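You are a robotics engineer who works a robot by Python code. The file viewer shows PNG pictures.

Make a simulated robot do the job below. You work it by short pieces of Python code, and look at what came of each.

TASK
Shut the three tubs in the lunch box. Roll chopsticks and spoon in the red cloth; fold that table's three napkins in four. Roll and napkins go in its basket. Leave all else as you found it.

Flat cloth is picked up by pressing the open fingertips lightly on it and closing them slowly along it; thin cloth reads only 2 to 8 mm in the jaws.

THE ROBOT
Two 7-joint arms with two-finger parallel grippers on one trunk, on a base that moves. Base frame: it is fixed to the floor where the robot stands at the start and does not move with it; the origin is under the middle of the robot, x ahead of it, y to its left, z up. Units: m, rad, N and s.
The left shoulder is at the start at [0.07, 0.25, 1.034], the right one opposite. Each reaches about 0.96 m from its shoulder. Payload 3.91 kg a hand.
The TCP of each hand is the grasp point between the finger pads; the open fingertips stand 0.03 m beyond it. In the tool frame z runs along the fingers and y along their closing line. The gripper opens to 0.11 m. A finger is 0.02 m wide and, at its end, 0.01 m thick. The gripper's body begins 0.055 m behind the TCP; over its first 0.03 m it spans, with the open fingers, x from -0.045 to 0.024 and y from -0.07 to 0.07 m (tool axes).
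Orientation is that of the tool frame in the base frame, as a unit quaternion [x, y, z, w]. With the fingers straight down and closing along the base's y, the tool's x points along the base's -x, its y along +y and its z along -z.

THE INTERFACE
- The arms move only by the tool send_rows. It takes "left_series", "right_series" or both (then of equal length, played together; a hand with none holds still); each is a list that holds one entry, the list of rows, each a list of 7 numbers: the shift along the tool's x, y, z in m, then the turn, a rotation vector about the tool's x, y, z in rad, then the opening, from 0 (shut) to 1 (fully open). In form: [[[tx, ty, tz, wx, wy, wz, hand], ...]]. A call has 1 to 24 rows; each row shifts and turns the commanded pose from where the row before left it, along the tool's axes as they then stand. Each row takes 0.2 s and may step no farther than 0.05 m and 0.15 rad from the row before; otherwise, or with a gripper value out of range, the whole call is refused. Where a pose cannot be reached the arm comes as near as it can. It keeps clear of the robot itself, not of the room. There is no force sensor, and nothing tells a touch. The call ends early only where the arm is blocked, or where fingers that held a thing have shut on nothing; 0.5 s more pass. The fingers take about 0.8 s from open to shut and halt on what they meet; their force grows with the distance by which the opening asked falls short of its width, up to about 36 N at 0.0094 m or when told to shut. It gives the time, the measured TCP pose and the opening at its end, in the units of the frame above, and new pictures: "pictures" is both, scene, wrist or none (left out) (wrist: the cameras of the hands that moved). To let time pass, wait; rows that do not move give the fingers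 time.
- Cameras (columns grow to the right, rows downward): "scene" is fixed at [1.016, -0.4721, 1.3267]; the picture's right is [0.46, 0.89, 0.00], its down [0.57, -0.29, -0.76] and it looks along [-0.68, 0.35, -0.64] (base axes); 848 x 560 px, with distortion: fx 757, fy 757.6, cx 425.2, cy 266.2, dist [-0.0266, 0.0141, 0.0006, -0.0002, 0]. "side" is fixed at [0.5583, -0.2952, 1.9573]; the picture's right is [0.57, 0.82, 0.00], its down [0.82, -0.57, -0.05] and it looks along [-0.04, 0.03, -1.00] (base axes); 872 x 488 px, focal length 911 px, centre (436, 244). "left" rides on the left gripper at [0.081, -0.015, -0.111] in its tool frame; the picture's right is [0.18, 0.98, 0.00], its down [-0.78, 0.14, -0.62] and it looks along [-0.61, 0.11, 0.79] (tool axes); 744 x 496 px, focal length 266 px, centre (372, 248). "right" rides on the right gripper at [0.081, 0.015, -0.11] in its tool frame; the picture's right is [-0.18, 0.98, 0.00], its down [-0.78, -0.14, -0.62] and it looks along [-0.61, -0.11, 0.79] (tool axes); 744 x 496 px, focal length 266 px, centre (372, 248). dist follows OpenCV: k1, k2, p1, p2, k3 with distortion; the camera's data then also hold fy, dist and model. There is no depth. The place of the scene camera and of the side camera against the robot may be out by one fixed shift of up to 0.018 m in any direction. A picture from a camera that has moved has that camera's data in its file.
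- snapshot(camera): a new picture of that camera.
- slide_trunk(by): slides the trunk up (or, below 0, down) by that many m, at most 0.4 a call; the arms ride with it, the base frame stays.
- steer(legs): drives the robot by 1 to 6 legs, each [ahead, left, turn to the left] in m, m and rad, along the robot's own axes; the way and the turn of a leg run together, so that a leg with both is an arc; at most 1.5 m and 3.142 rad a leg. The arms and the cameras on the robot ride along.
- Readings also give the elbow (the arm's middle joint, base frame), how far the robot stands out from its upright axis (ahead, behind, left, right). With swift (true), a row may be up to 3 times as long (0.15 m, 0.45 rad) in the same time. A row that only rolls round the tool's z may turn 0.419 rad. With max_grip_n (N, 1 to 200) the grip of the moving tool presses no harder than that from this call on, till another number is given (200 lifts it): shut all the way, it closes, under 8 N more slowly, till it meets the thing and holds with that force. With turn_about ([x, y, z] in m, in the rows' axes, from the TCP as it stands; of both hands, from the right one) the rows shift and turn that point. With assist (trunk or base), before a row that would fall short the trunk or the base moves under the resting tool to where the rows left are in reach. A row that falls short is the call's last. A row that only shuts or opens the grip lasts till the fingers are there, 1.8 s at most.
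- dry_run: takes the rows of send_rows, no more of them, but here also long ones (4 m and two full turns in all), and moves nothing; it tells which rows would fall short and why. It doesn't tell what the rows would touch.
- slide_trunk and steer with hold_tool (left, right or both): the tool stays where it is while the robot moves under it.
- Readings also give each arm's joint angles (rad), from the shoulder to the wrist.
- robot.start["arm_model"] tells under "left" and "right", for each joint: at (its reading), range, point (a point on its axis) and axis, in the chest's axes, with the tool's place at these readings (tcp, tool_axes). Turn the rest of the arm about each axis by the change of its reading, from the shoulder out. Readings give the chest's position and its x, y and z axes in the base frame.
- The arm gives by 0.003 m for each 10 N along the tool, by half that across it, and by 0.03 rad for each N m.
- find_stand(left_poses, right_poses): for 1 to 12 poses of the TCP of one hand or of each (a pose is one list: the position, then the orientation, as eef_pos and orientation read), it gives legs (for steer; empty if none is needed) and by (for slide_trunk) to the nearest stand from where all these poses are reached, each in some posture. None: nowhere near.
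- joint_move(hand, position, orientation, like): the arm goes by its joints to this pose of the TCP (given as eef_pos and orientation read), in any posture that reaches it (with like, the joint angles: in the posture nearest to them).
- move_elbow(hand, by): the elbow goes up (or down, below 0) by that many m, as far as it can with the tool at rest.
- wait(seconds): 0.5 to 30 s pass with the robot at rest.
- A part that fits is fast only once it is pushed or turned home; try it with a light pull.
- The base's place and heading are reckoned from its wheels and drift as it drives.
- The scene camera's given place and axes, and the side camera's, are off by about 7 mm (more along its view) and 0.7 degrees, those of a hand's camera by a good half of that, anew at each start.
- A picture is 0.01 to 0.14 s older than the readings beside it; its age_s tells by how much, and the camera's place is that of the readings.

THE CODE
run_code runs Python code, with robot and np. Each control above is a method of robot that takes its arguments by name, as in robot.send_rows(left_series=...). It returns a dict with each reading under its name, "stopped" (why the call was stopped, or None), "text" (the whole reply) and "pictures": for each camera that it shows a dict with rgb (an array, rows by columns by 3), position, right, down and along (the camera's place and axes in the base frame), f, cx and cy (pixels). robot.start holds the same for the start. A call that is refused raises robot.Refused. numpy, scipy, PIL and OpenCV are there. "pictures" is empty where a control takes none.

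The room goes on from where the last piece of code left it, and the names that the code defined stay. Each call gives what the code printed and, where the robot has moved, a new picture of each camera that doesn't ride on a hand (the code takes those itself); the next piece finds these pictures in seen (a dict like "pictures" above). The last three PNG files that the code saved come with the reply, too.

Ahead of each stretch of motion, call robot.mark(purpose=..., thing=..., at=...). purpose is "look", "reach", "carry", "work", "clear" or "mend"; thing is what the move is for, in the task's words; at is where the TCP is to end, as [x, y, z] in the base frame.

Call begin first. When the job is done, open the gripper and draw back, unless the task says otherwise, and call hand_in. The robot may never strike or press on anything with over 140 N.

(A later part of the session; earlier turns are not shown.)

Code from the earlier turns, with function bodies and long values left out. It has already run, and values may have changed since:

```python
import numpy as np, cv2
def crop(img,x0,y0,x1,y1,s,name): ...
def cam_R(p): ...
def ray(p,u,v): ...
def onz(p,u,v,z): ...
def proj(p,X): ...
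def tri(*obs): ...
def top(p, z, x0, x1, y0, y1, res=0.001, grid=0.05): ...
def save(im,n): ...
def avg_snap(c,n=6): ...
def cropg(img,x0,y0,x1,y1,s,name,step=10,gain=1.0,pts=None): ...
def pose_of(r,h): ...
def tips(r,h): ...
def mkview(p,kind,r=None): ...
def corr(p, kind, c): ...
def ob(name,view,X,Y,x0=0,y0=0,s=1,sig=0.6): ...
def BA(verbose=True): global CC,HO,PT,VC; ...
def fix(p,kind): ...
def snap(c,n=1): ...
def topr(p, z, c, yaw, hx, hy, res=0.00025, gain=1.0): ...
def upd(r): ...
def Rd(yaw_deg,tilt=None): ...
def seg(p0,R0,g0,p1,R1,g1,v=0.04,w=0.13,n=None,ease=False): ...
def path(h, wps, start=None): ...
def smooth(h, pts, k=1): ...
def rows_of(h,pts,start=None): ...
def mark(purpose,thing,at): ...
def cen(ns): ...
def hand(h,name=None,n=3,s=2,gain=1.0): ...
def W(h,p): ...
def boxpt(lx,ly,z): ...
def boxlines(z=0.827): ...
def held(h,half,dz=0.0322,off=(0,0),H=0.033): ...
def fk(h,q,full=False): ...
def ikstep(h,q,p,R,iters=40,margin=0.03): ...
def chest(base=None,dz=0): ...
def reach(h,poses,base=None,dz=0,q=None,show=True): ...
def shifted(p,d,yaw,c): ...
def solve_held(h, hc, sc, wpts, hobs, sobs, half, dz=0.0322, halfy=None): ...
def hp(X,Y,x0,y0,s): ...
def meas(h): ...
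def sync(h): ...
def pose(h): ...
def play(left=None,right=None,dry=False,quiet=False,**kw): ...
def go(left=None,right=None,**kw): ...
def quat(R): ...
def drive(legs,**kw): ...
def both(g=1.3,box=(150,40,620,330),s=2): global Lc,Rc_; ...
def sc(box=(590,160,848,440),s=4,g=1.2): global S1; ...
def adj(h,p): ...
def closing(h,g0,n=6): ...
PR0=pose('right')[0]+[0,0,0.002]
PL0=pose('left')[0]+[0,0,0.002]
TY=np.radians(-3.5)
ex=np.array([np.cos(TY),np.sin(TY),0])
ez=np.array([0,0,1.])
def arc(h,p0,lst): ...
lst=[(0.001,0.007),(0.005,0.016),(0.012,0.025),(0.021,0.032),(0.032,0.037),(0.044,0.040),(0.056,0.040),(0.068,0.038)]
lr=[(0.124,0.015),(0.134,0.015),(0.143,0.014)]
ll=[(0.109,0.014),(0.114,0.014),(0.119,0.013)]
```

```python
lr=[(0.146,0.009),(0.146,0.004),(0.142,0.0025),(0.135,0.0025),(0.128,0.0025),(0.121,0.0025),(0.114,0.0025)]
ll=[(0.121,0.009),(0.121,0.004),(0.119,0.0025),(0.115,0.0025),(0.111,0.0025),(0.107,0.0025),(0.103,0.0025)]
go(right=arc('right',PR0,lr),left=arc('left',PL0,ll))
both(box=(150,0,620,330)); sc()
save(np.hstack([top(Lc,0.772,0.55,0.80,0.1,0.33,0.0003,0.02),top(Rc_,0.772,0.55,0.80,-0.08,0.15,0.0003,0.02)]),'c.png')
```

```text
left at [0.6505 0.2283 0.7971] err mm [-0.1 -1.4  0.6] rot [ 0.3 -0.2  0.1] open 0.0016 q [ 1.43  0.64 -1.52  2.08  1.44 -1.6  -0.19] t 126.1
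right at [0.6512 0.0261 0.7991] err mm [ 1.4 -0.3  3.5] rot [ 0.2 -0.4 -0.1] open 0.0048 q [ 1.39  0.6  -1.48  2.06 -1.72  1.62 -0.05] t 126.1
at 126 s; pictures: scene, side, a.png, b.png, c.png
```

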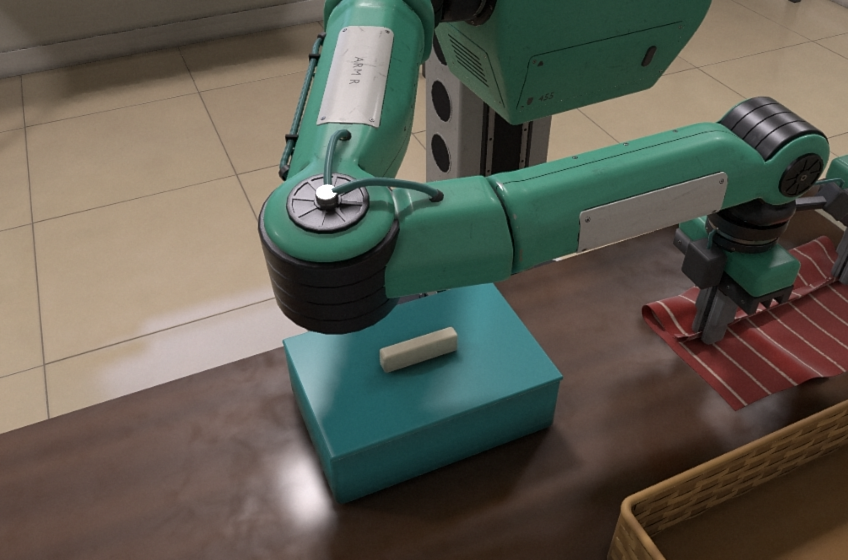

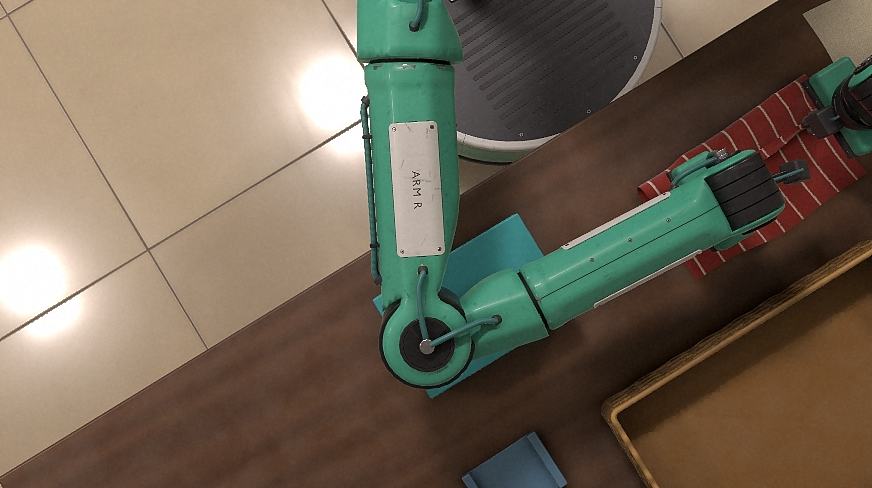

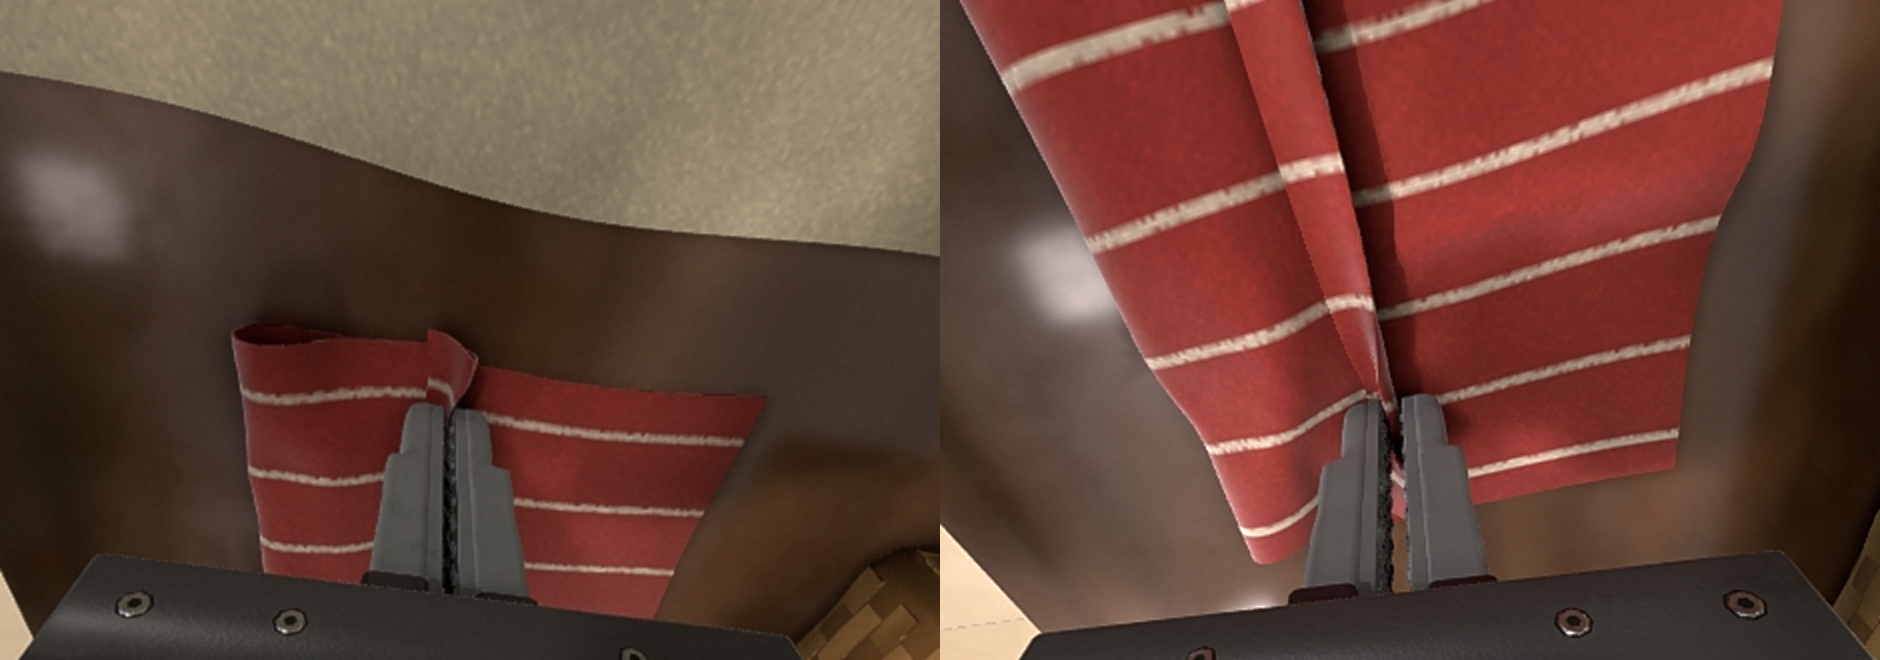

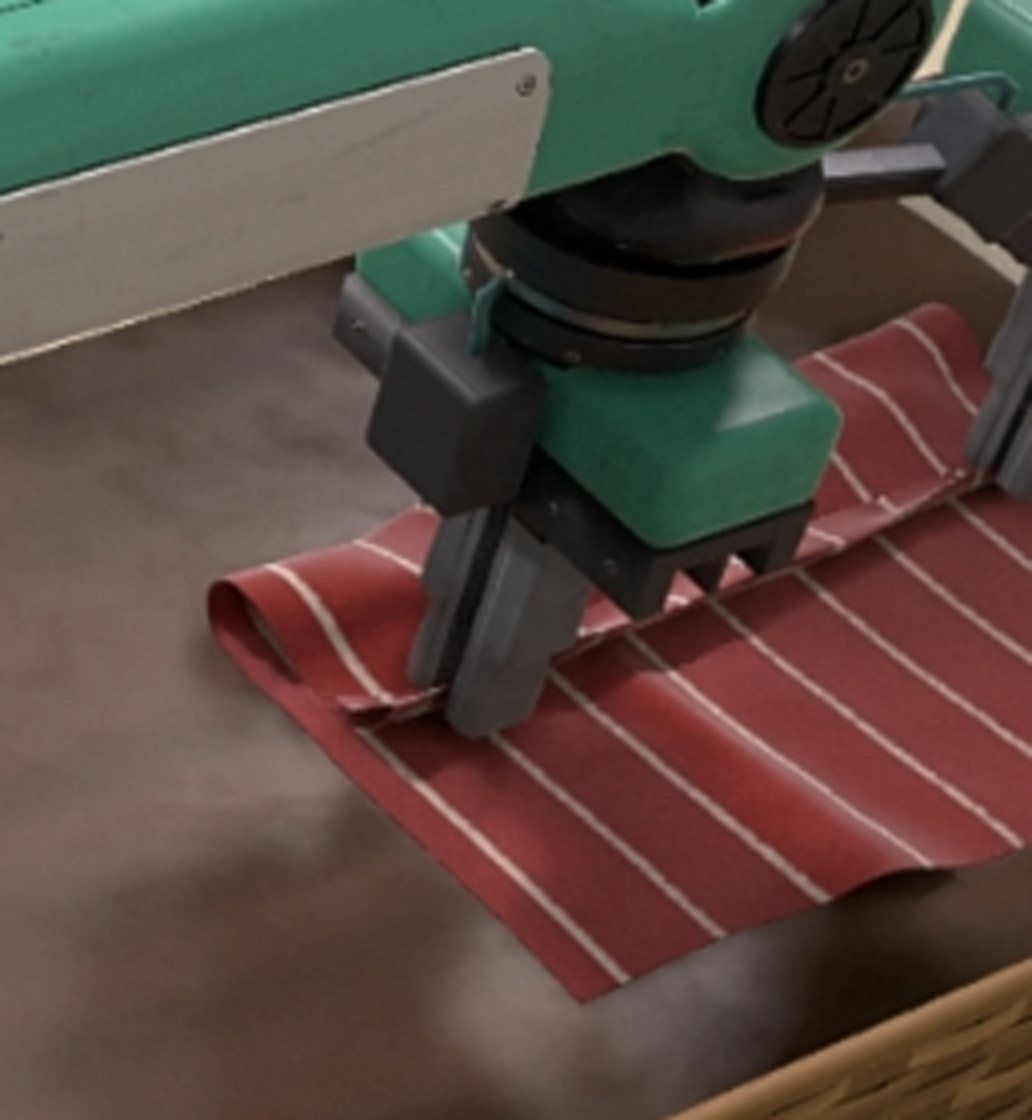

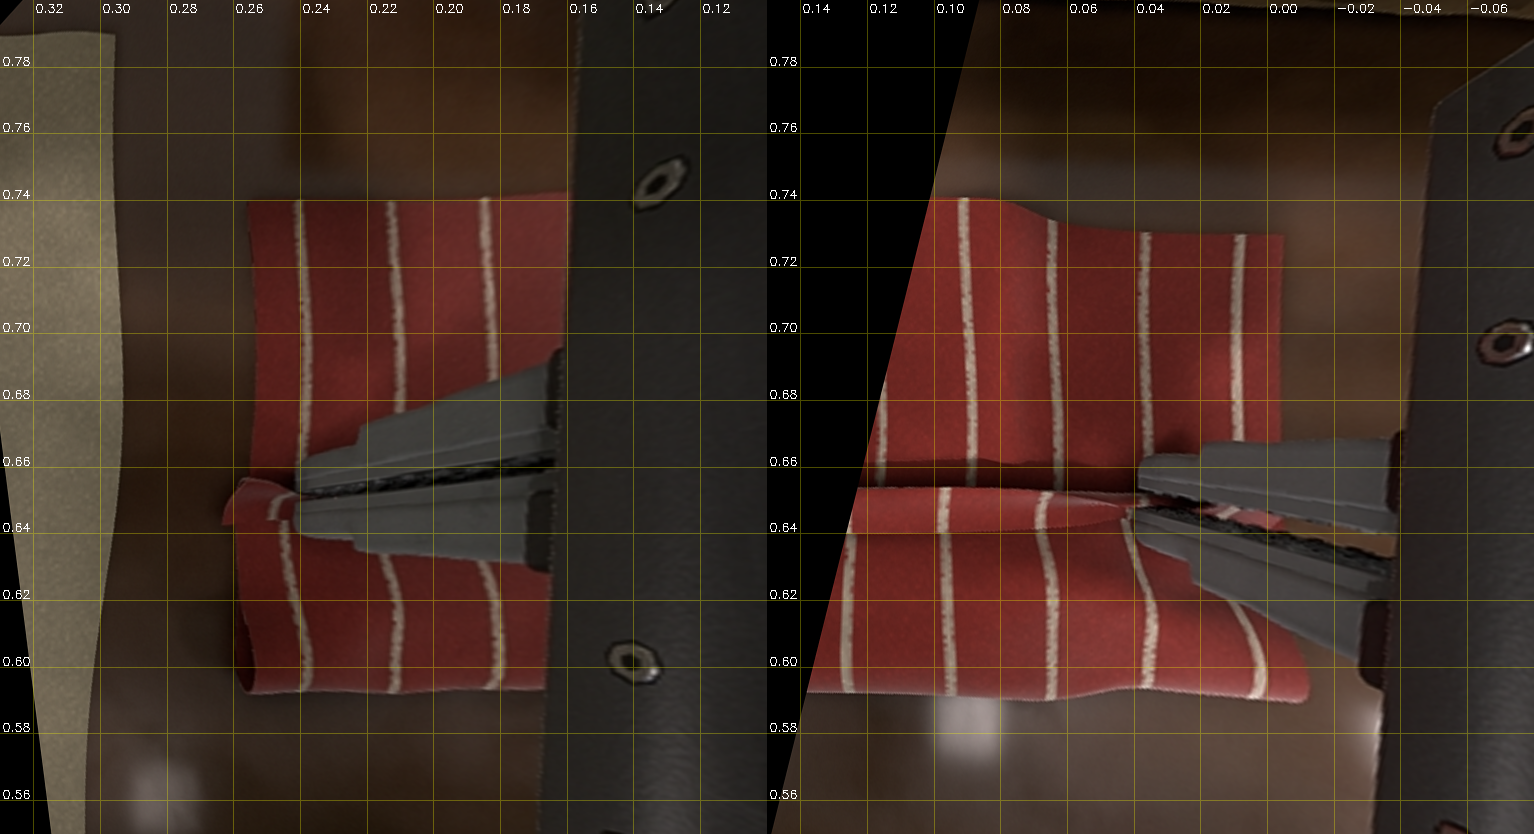

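```python
lr=[(0.113,0.010),(0.108,0.018),(0.099,0.022),(0.090,0.022)]
ll=[(0.102,0.009),(0.097,0.016),(0.088,0.019),(0.079,0.019)]
a=arc('right',PR0,lr); b=arc('left',PL0,ll)
def rel(pts,g,d):
    p,R,_=pts[-1]; return pts+[(p+d*0.1,R,g*0.6),(p+d*0.2,R,g),(p+d*0.3,R,g),(p+d*0.6,R,g),(p+d,R,g)]
go(right=rel(a,0.027,ex*0.02+ez*0.03),left=rel(b,0.027,ex*0.02+ez*0.03))
both(box=(150,0,620,330)); sc()
save(np.hstack([top(Lc,0.772,0.55,0.80,0.1,0.33,0.0003,0.02),top(Rc_,0.772,0.55,0.80,-0.08,0.15,0.0003,0.02)]),'c.png')
```

```text
left at [0.6466 0.2291 0.8437] err mm [ 0.  -0.8  0.7] rot [ 0.3 -0.2  0.1] open 0.0272 q [ 1.5   0.64 -1.48  2.1   1.54 -1.65 -0.17] t 128.2
right at [0.6458 0.0259 0.8447] err mm [ 0.  -0.7 -0.4] rot [ 0.1 -0.2  0.1] open 0.0264 q [ 1.46  0.59 -1.42  2.08 -1.62  1.69 -0.03] t 128.2
at 128 s; pictures: scene, side, a.png, b.png, c.png
```

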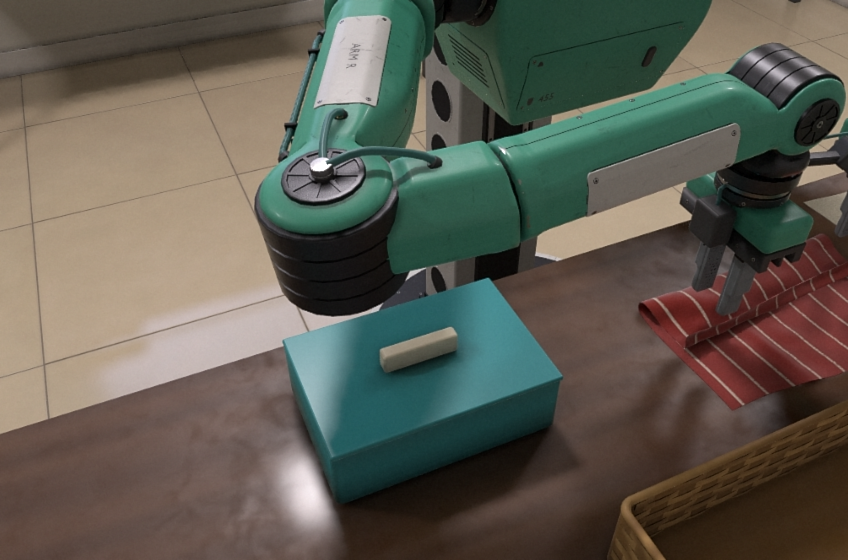

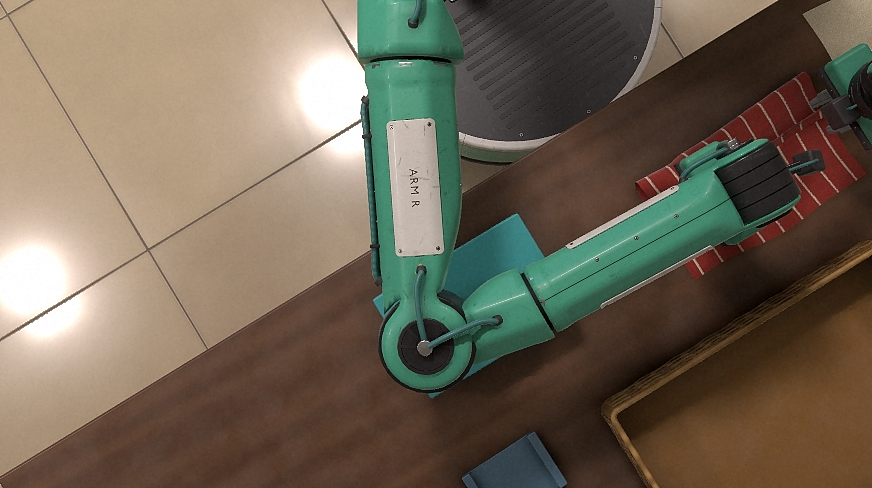

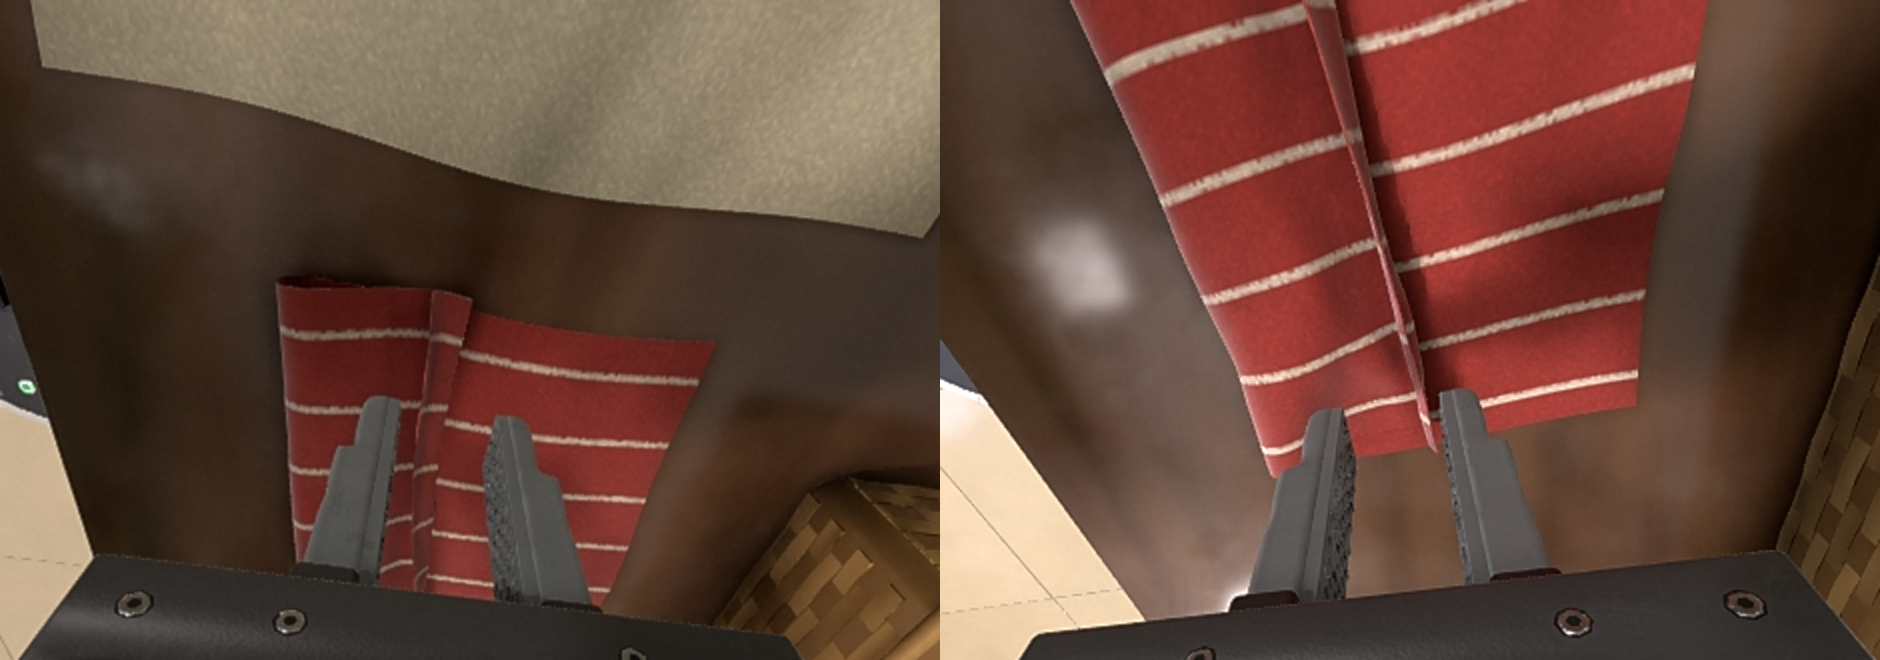

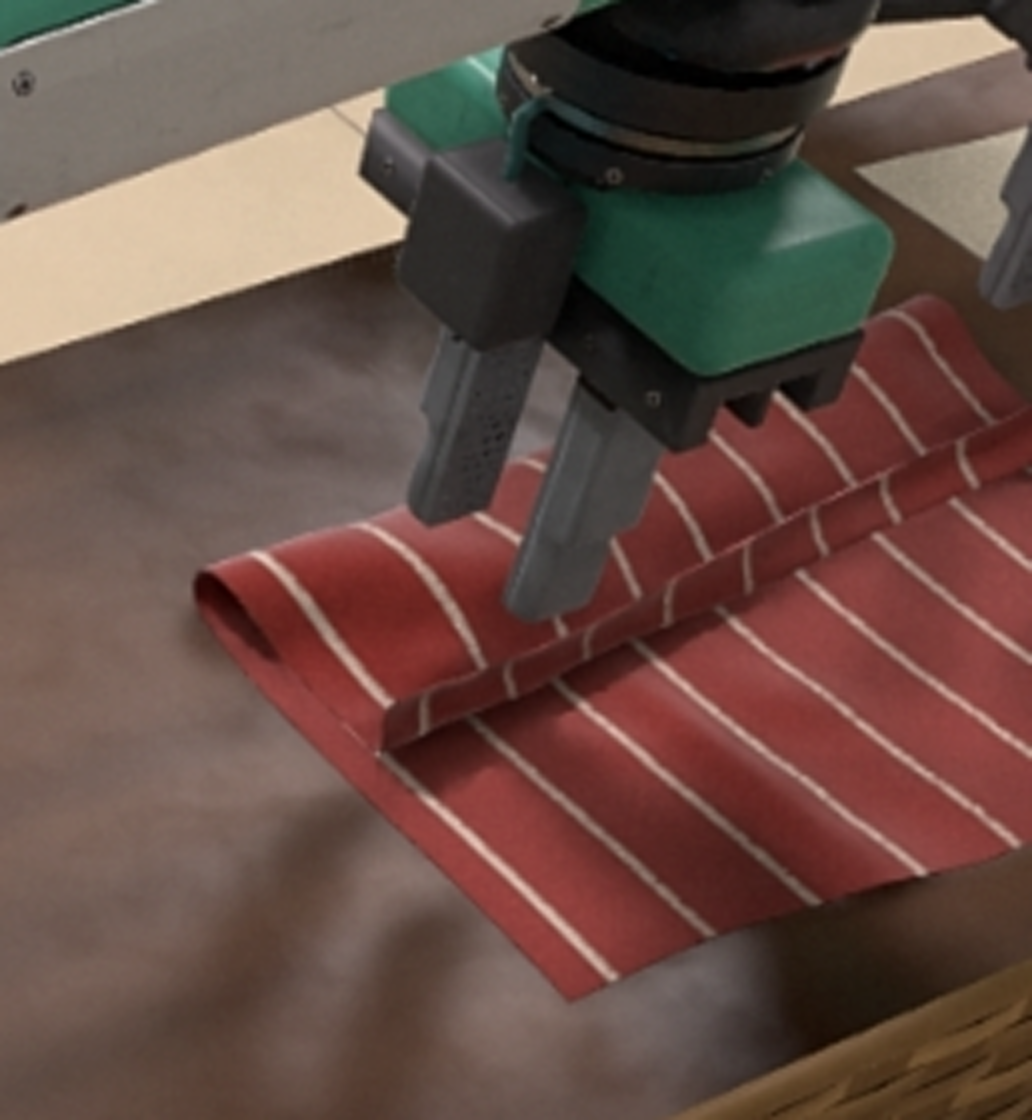

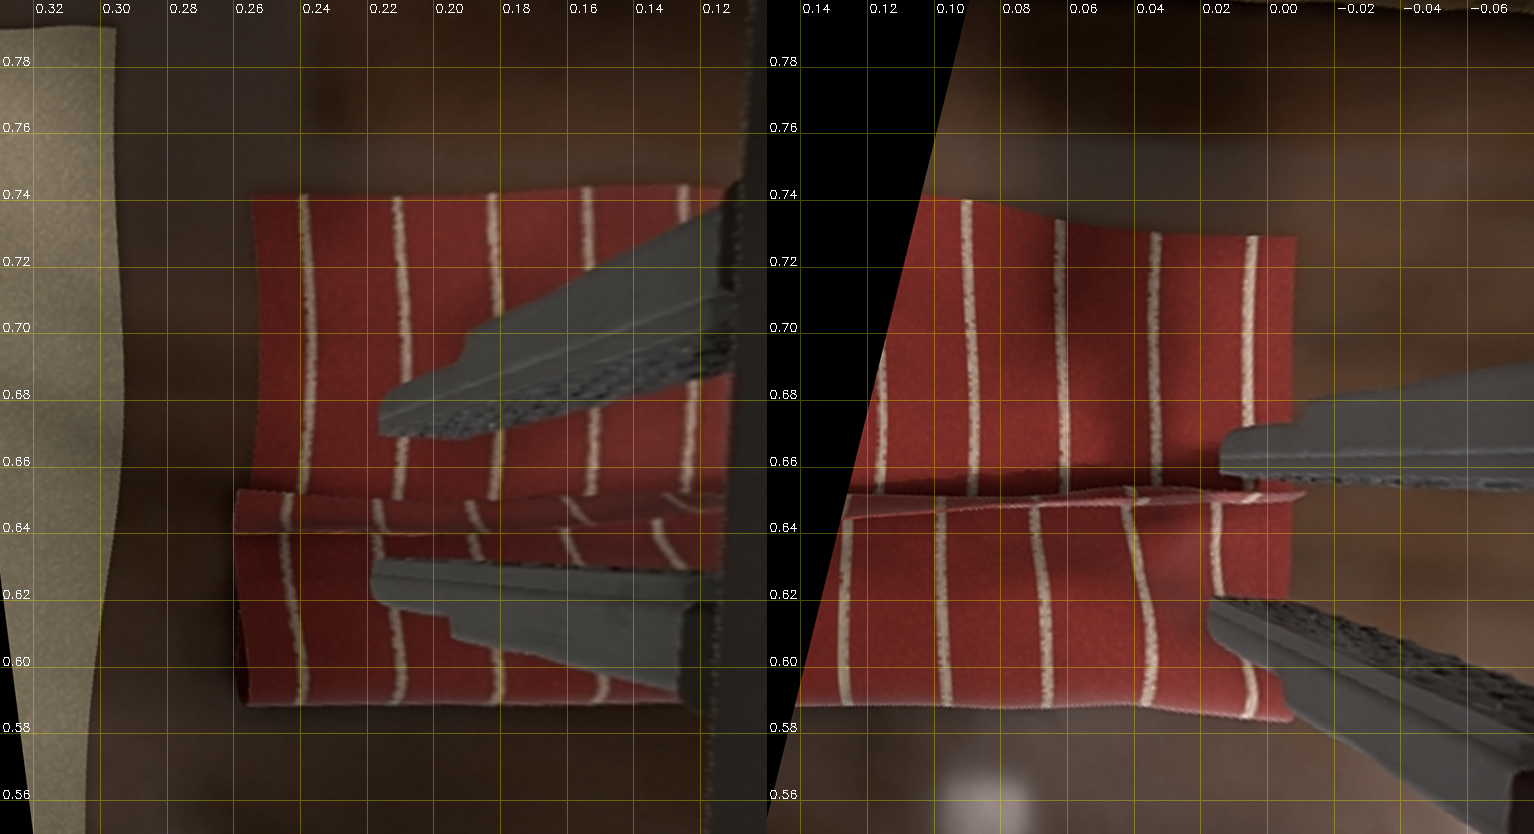

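```python
print(onz(Rc_,150+(1640-940)/2,375/2,0.7645),onz(Rc_,150+(1646-940)/2,294/2,0.7645),onz(Lc,150+700/2,381/2,0.7645),onz(Lc,150+670/2,446/2,0.7645))
hr=W('right',[0.733-0.020,0.028,0.7925]); hl=W('left',[0.7445-0.020,0.224,0.7925])
mark('reach','red cloth',[0.72,0.126,0.794])
def down(h,p,R=None,g=None,h1=0.02):
    w=dict(p=p+[0,0,h1]); 
    if R is not None: w['R']=R
    if g is not None: w['g']=g
    return path(h,[w,dict(p=p+[0,0,0.006],n=1),dict(p=p,n=2)])
go(right=down('right',hr,Rd(-93.5),0.027),left=down('left',hl,Rd(-93.5),0.027))
def closing(h,g0,n=6,d=np.zeros(3)):
    p,R=pose(h); return [(p+d*(i+1)/n,R,g0*(1-(i+1)/n)) for i in range(n)]
go(right=closing('right',0.027,7,-ex*0.012),left=closing('left',0.027,7,-ex*0.012),max_grip_n=22)
both(box=(150,0,620,330)); sc()
save(np.hstack([top(Lc,0.772,0.55,0.80,0.1,0.33,0.0003,0.02),top(Rc_,0.772,0.55,0.80,-0.08,0.15,0.0003,0.02)]),'c.png')
```

```text
[ 0.7334 -0.0011  0.7645] [0.734  0.0297 0.7645] [0.747  0.2364 0.7645] [0.7468 0.2065 0.7645]
left at [0.7232 0.2211 0.7955] err mm [-0.1 -0.9  3.6] rot [ 0.3 -0.3  0.1] open 0.0272 q [ 1.44  0.57 -1.53  1.84  1.45 -1.57 -0.36] t 129.7
right at [0.714  0.026  0.7938] err mm [ 0.  -0.3  2.8] rot [-0.2 -0.3  0.1] open 0.0264 q [ 1.39  0.55 -1.47  1.86 -1.72  1.62 -0.22] t 129.7
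left at [0.7128 0.221  0.7954] err mm [ 1.5 -1.7  3.5] rot [ 0.2 -0.2  0. ] open 0.0016 q [ 1.44  0.58 -1.53  1.88  1.45 -1.58 -0.34] t 131.7
right at [0.7024 0.0264 0.7935] err mm [ 0.4 -0.7  2.5] rot [ 0.1 -0.4  0.1] open 0.0016 q [ 1.39  0.56 -1.47  1.9  -1.73  1.62 -0.18] t 131.7
at 132 s; pictures: scene, side, a.png, b.png, c.png
```

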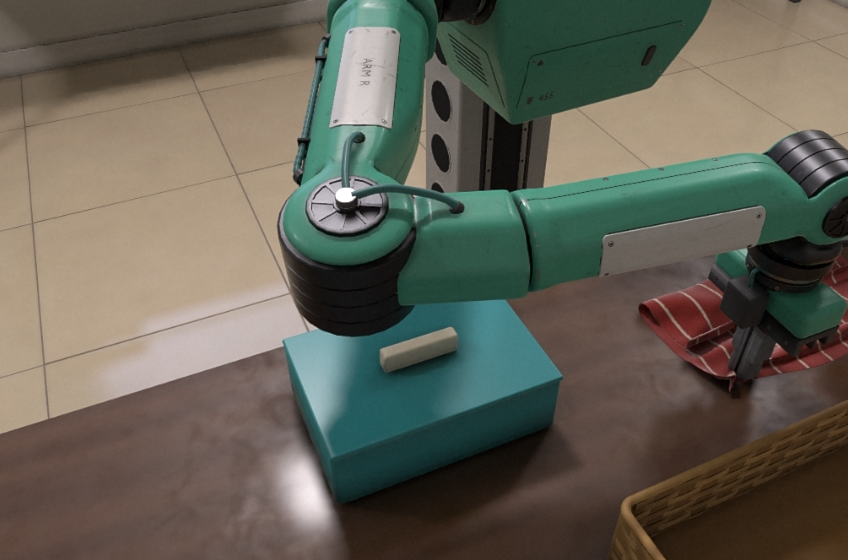

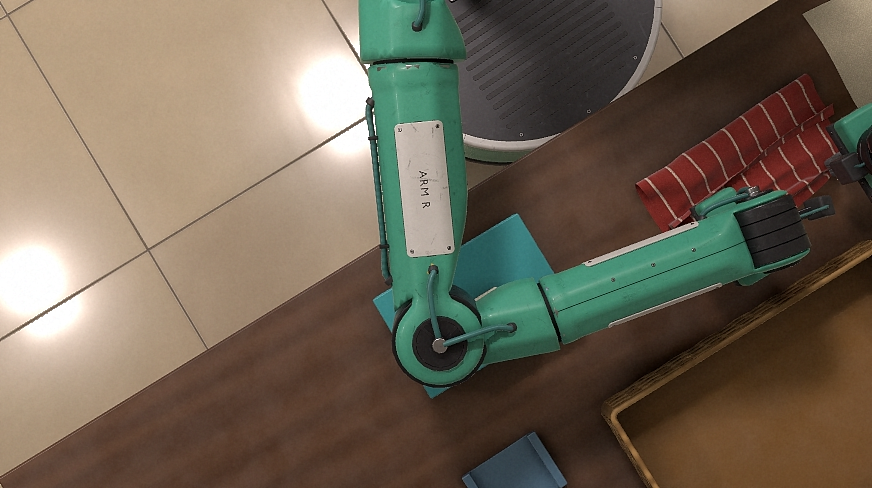

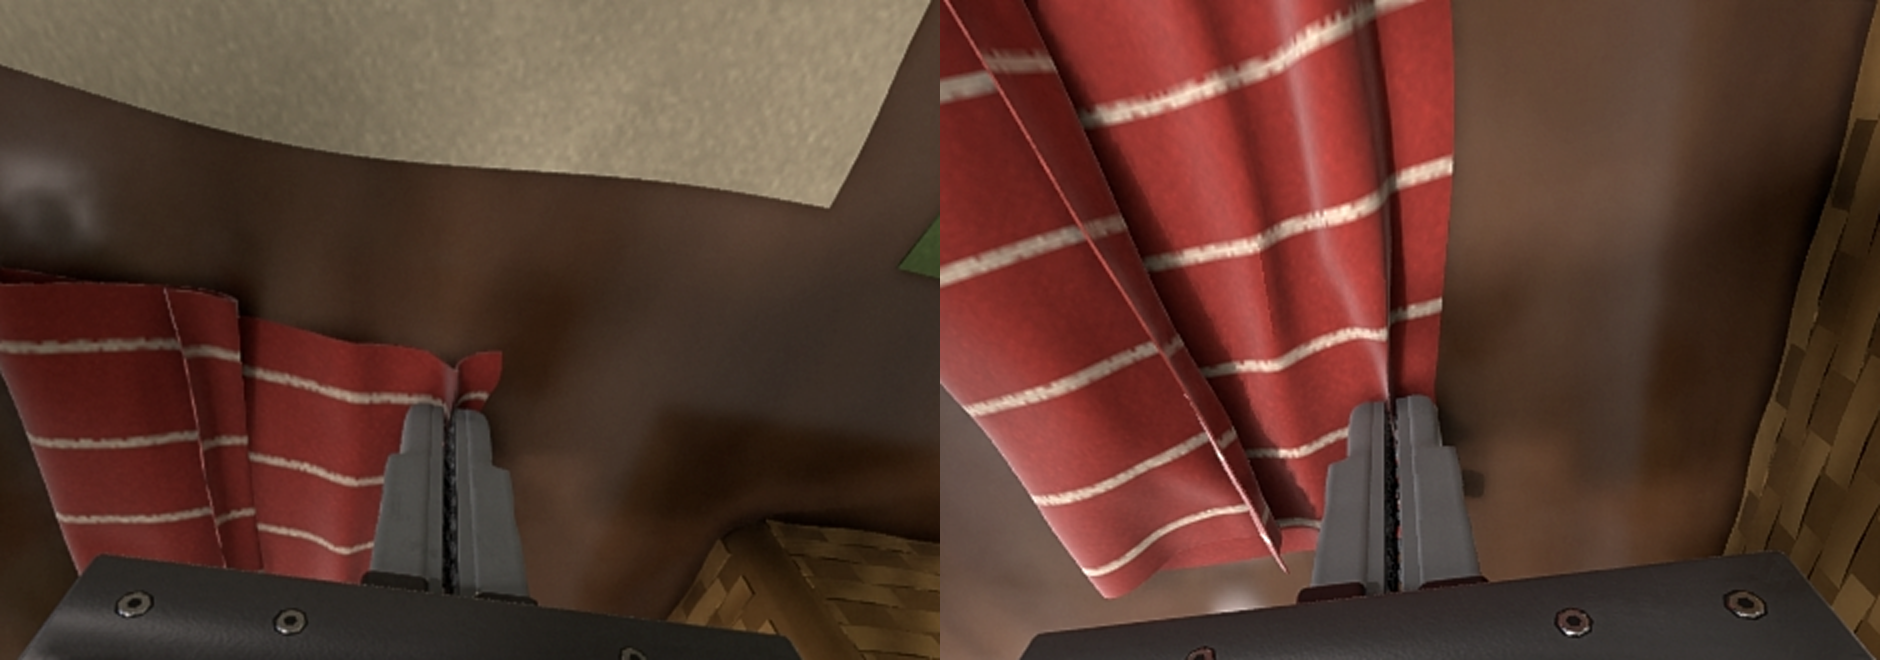

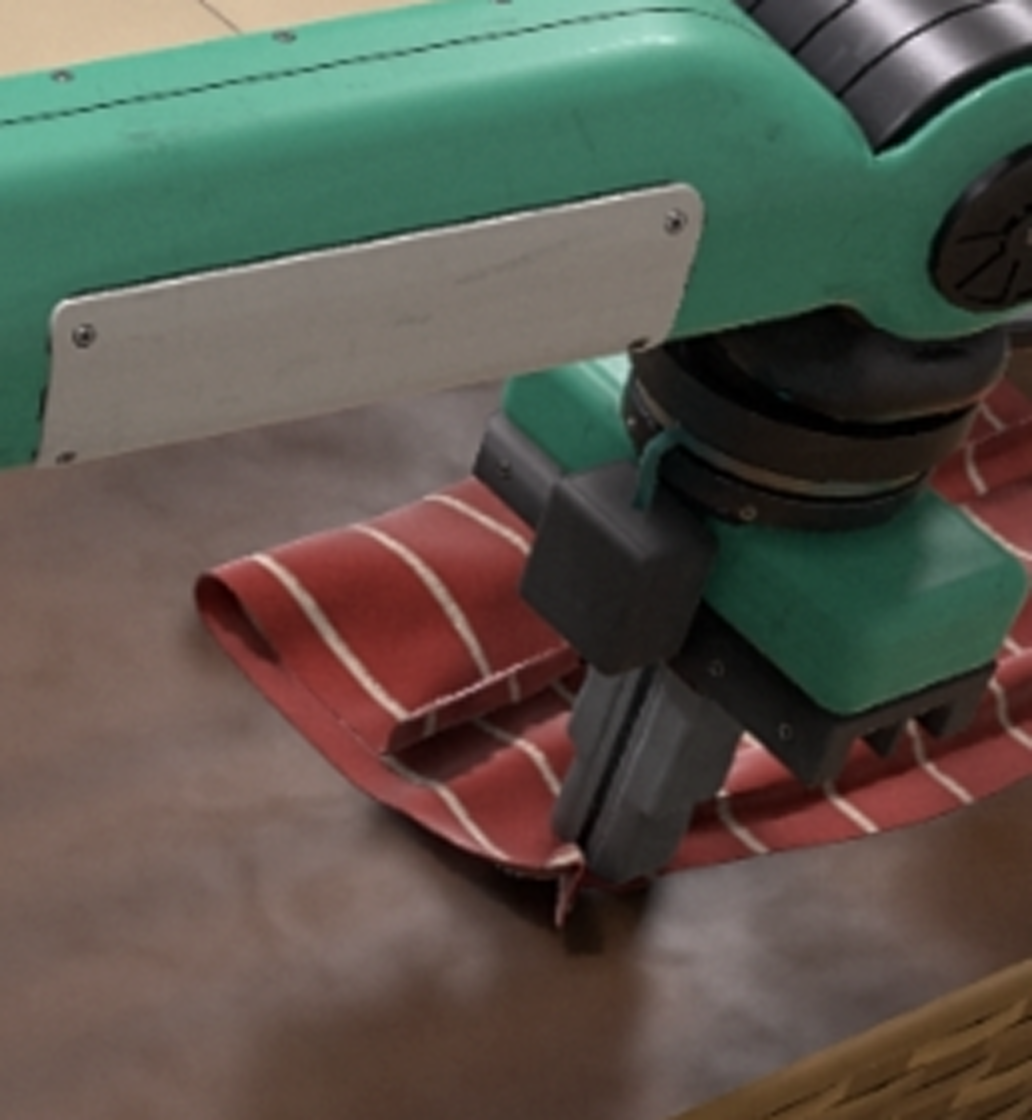

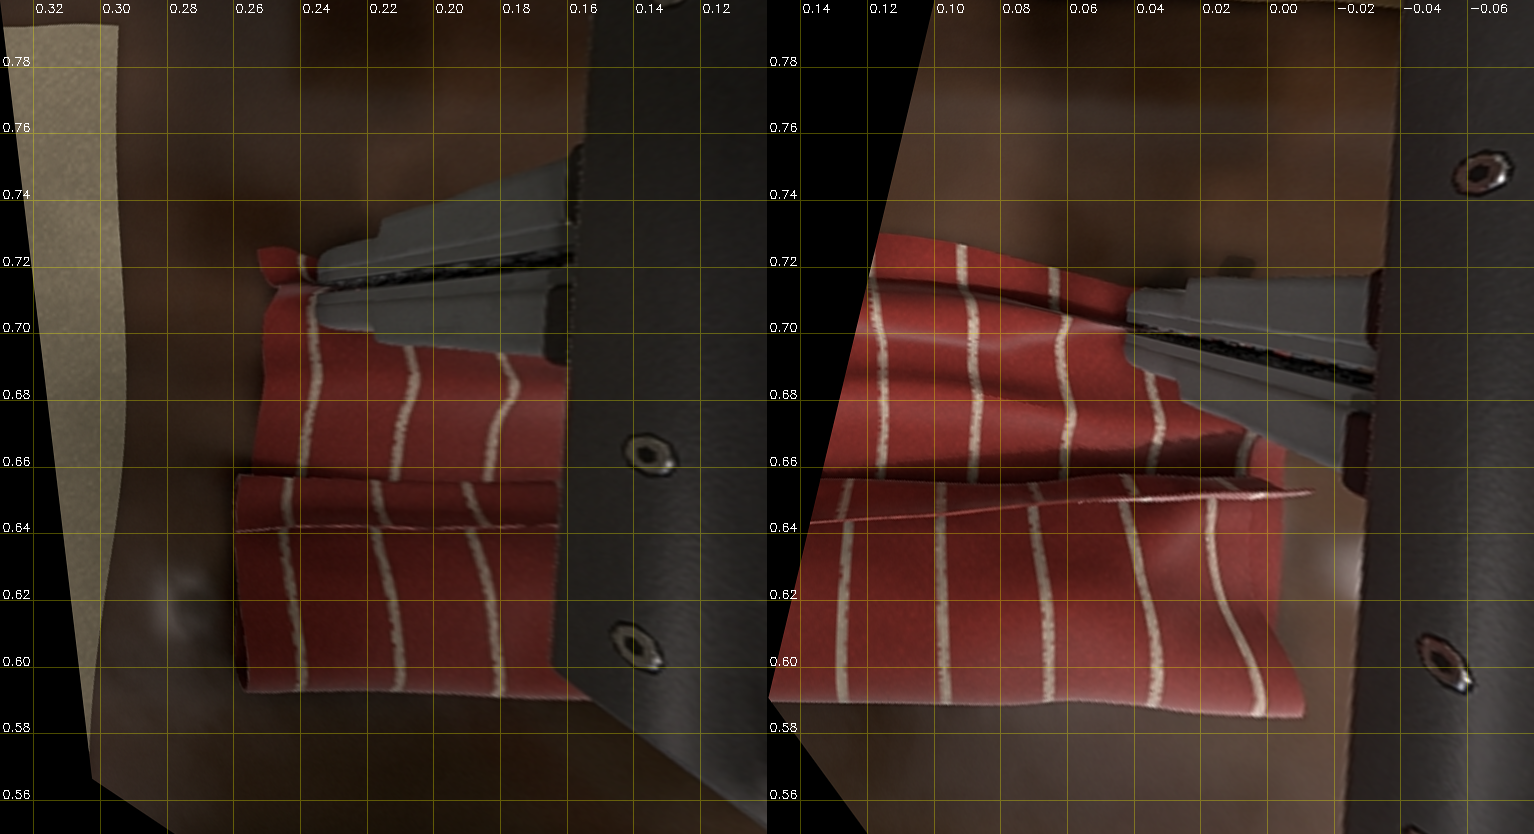

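```python
mark('work','red cloth',[0.57,0.135,0.80])
PR0=meas('right')[0].copy(); PL0=meas('left')[0].copy(); PR0[2]=0.7935; PL0[2]=0.795
lr=[(-0.001,0.008),(-0.006,0.019),(-0.014,0.029),(-0.025,0.037),(-0.038,0.042),(-0.052,0.044),(-0.066,0.043),(-0.080,0.040),(-0.093,0.036),(-0.105,0.031)]
ll=[(a*1.07,b*1.03) for a,b in lr]
go(right=arc('right',PR0,lr),left=arc('left',PL0,ll))
both(box=(150,0,620,330)); sc()
save(np.hstack([top(Lc,0.776,0.50,0.75,0.1,0.33,0.0003,0.02),top(Rc_,0.776,0.50,0.75,-0.08,0.15,0.0003,0.02)]),'c.png')
```

```text
left at [0.6011 0.2267 0.827 ] err mm [ 0.4 -1.2  0.1] rot [ 0.3 -0.   0. ] open 0.0016 q [ 1.47  0.65 -1.5   2.22  1.51 -1.63 -0.07] t 134.2
right at [0.5976 0.0322 0.8239] err mm [ 0.  -0.6 -0.6] rot [ 0.1 -0.1  0. ] open 0.0016 q [ 1.42  0.59 -1.46  2.2  -1.66  1.67  0.09] t 134.2
at 134 s; pictures: scene, side, a.png, b.png, c.png
```

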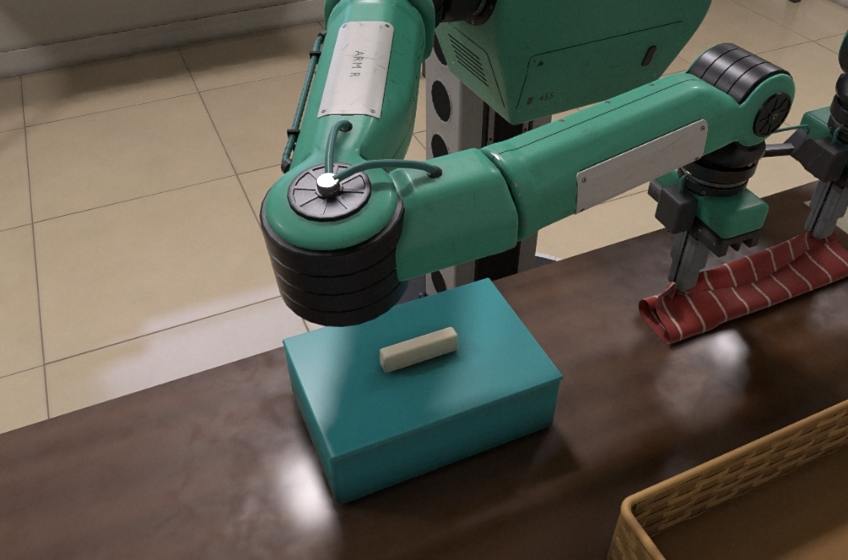

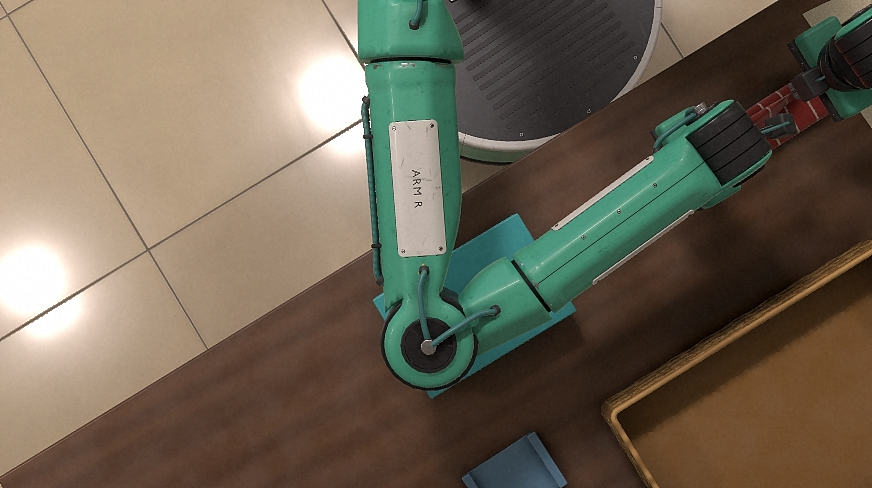

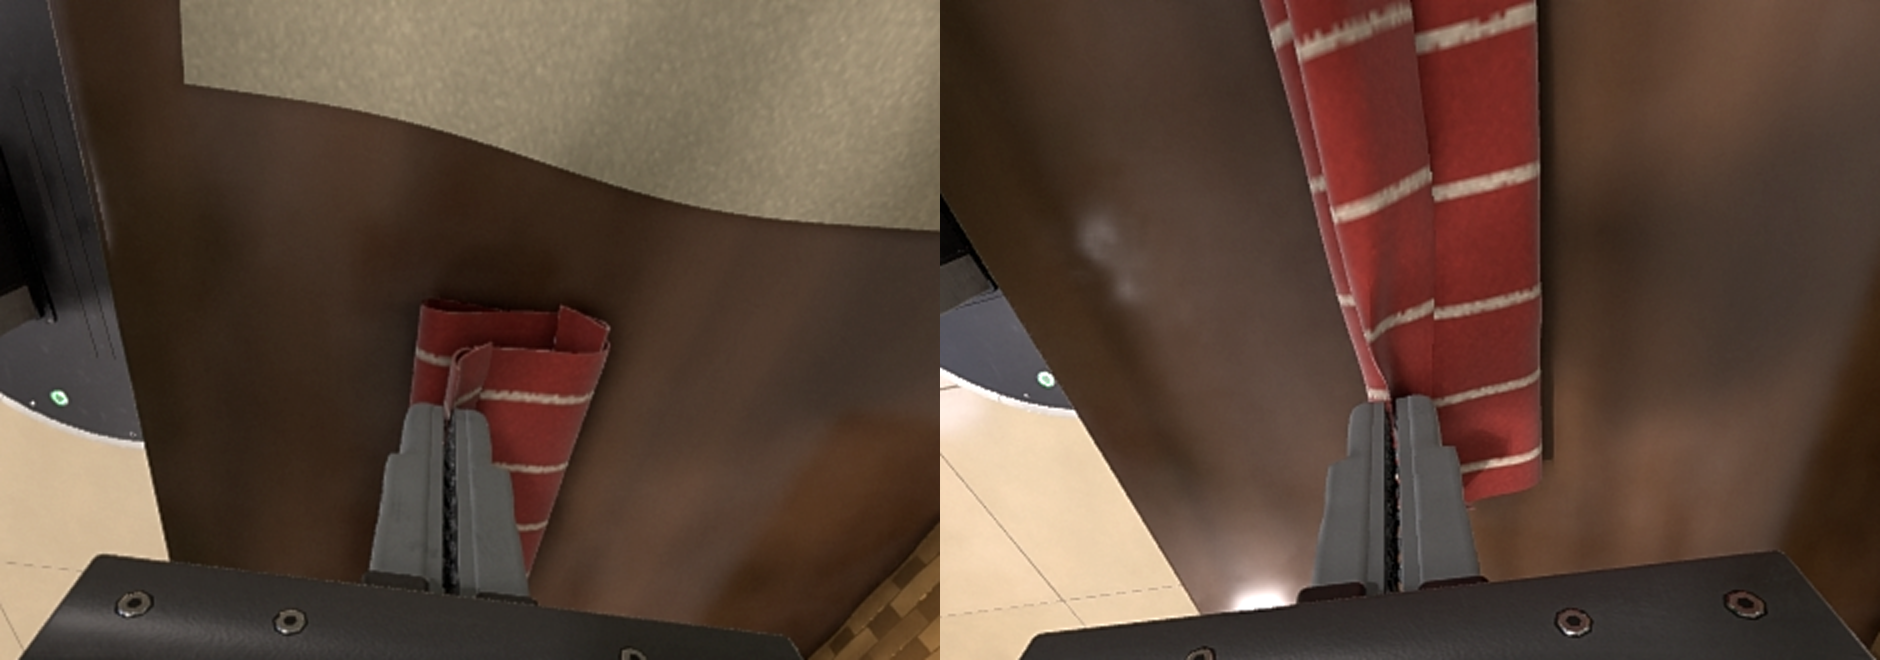

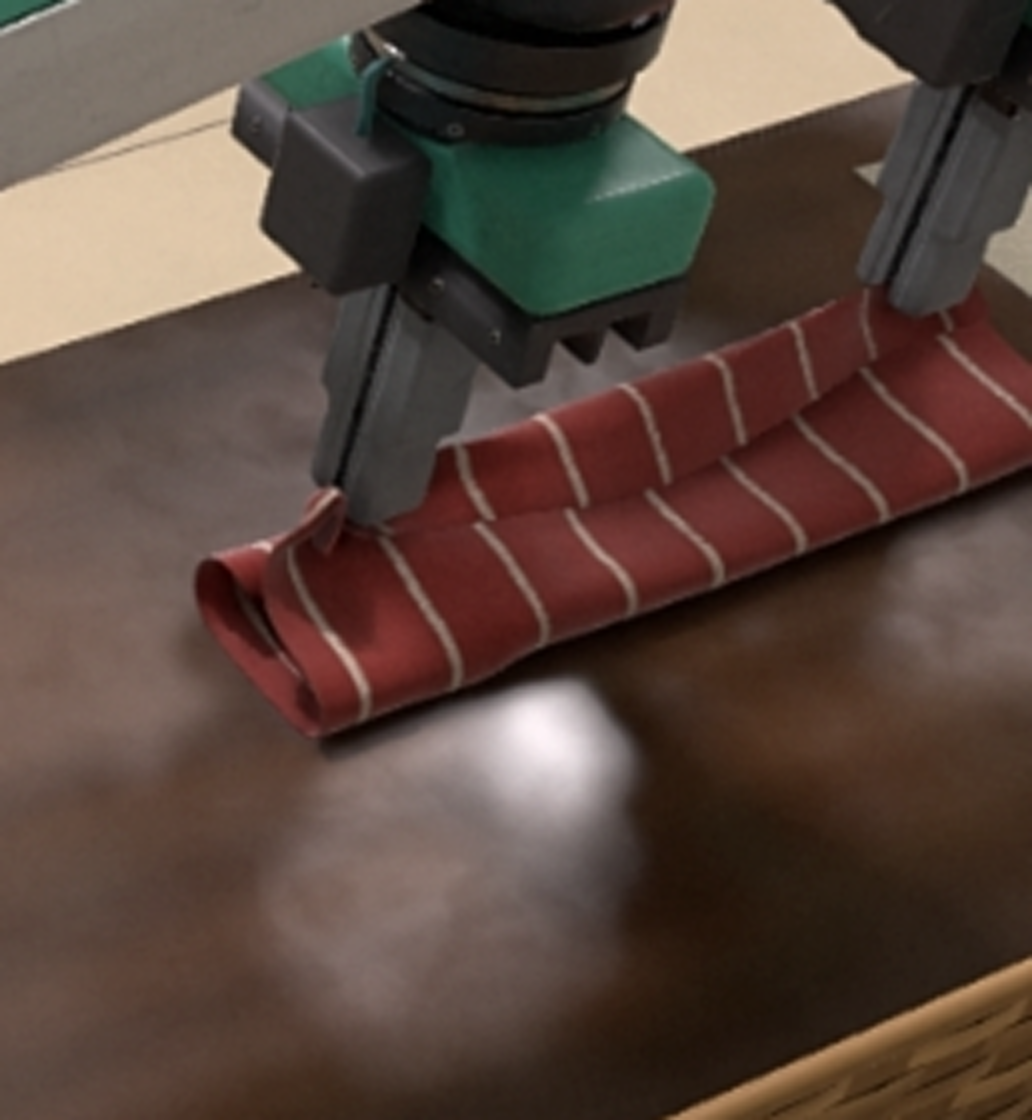

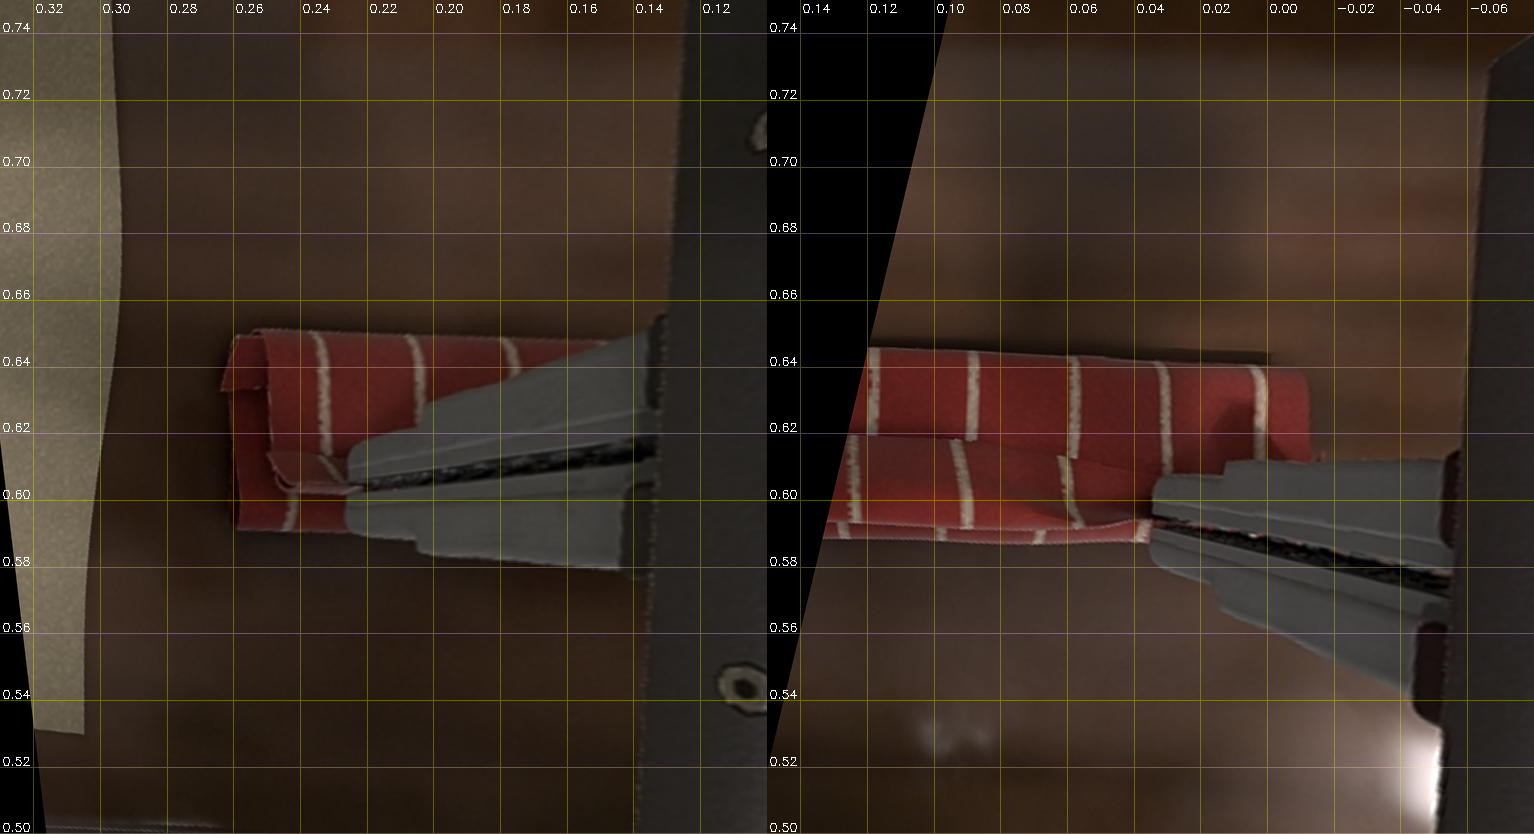

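```python
lr=[(-0.113,0.028),(-0.121,0.026),(-0.129,0.024),(-0.136,0.021),(-0.141,0.016),(-0.143,0.010)]
ll=[(a*1.07,b*1.0) for a,b in lr]
go(right=arc('right',PR0,lr),left=arc('left',PL0,ll))
both(box=(150,0,620,330)); sc()
save(np.hstack([top(Lc,0.776,0.50,0.75,0.1,0.33,0.0003,0.02),top(Rc_,0.776,0.50,0.75,-0.08,0.15,0.0003,0.02)]),'c.png')
```

```text
left at [0.5604 0.2295 0.8047] err mm [ 0.3 -0.8 -0.3] rot [0.2 0.1 0.1] open 0.0016 q [ 1.42  0.66 -1.54  2.33  1.45 -1.62  0.03] t 135.8
right at [0.5597 0.035  0.8032] err mm [ 0.  -0.1 -0.3] rot [ 0.1 -0.1  0.1] open 0.0016 q [ 1.37  0.58 -1.49  2.3  -1.72  1.66  0.19] t 135.8
at 136 s; pictures: scene, side, a.png, b.png, c.png
```

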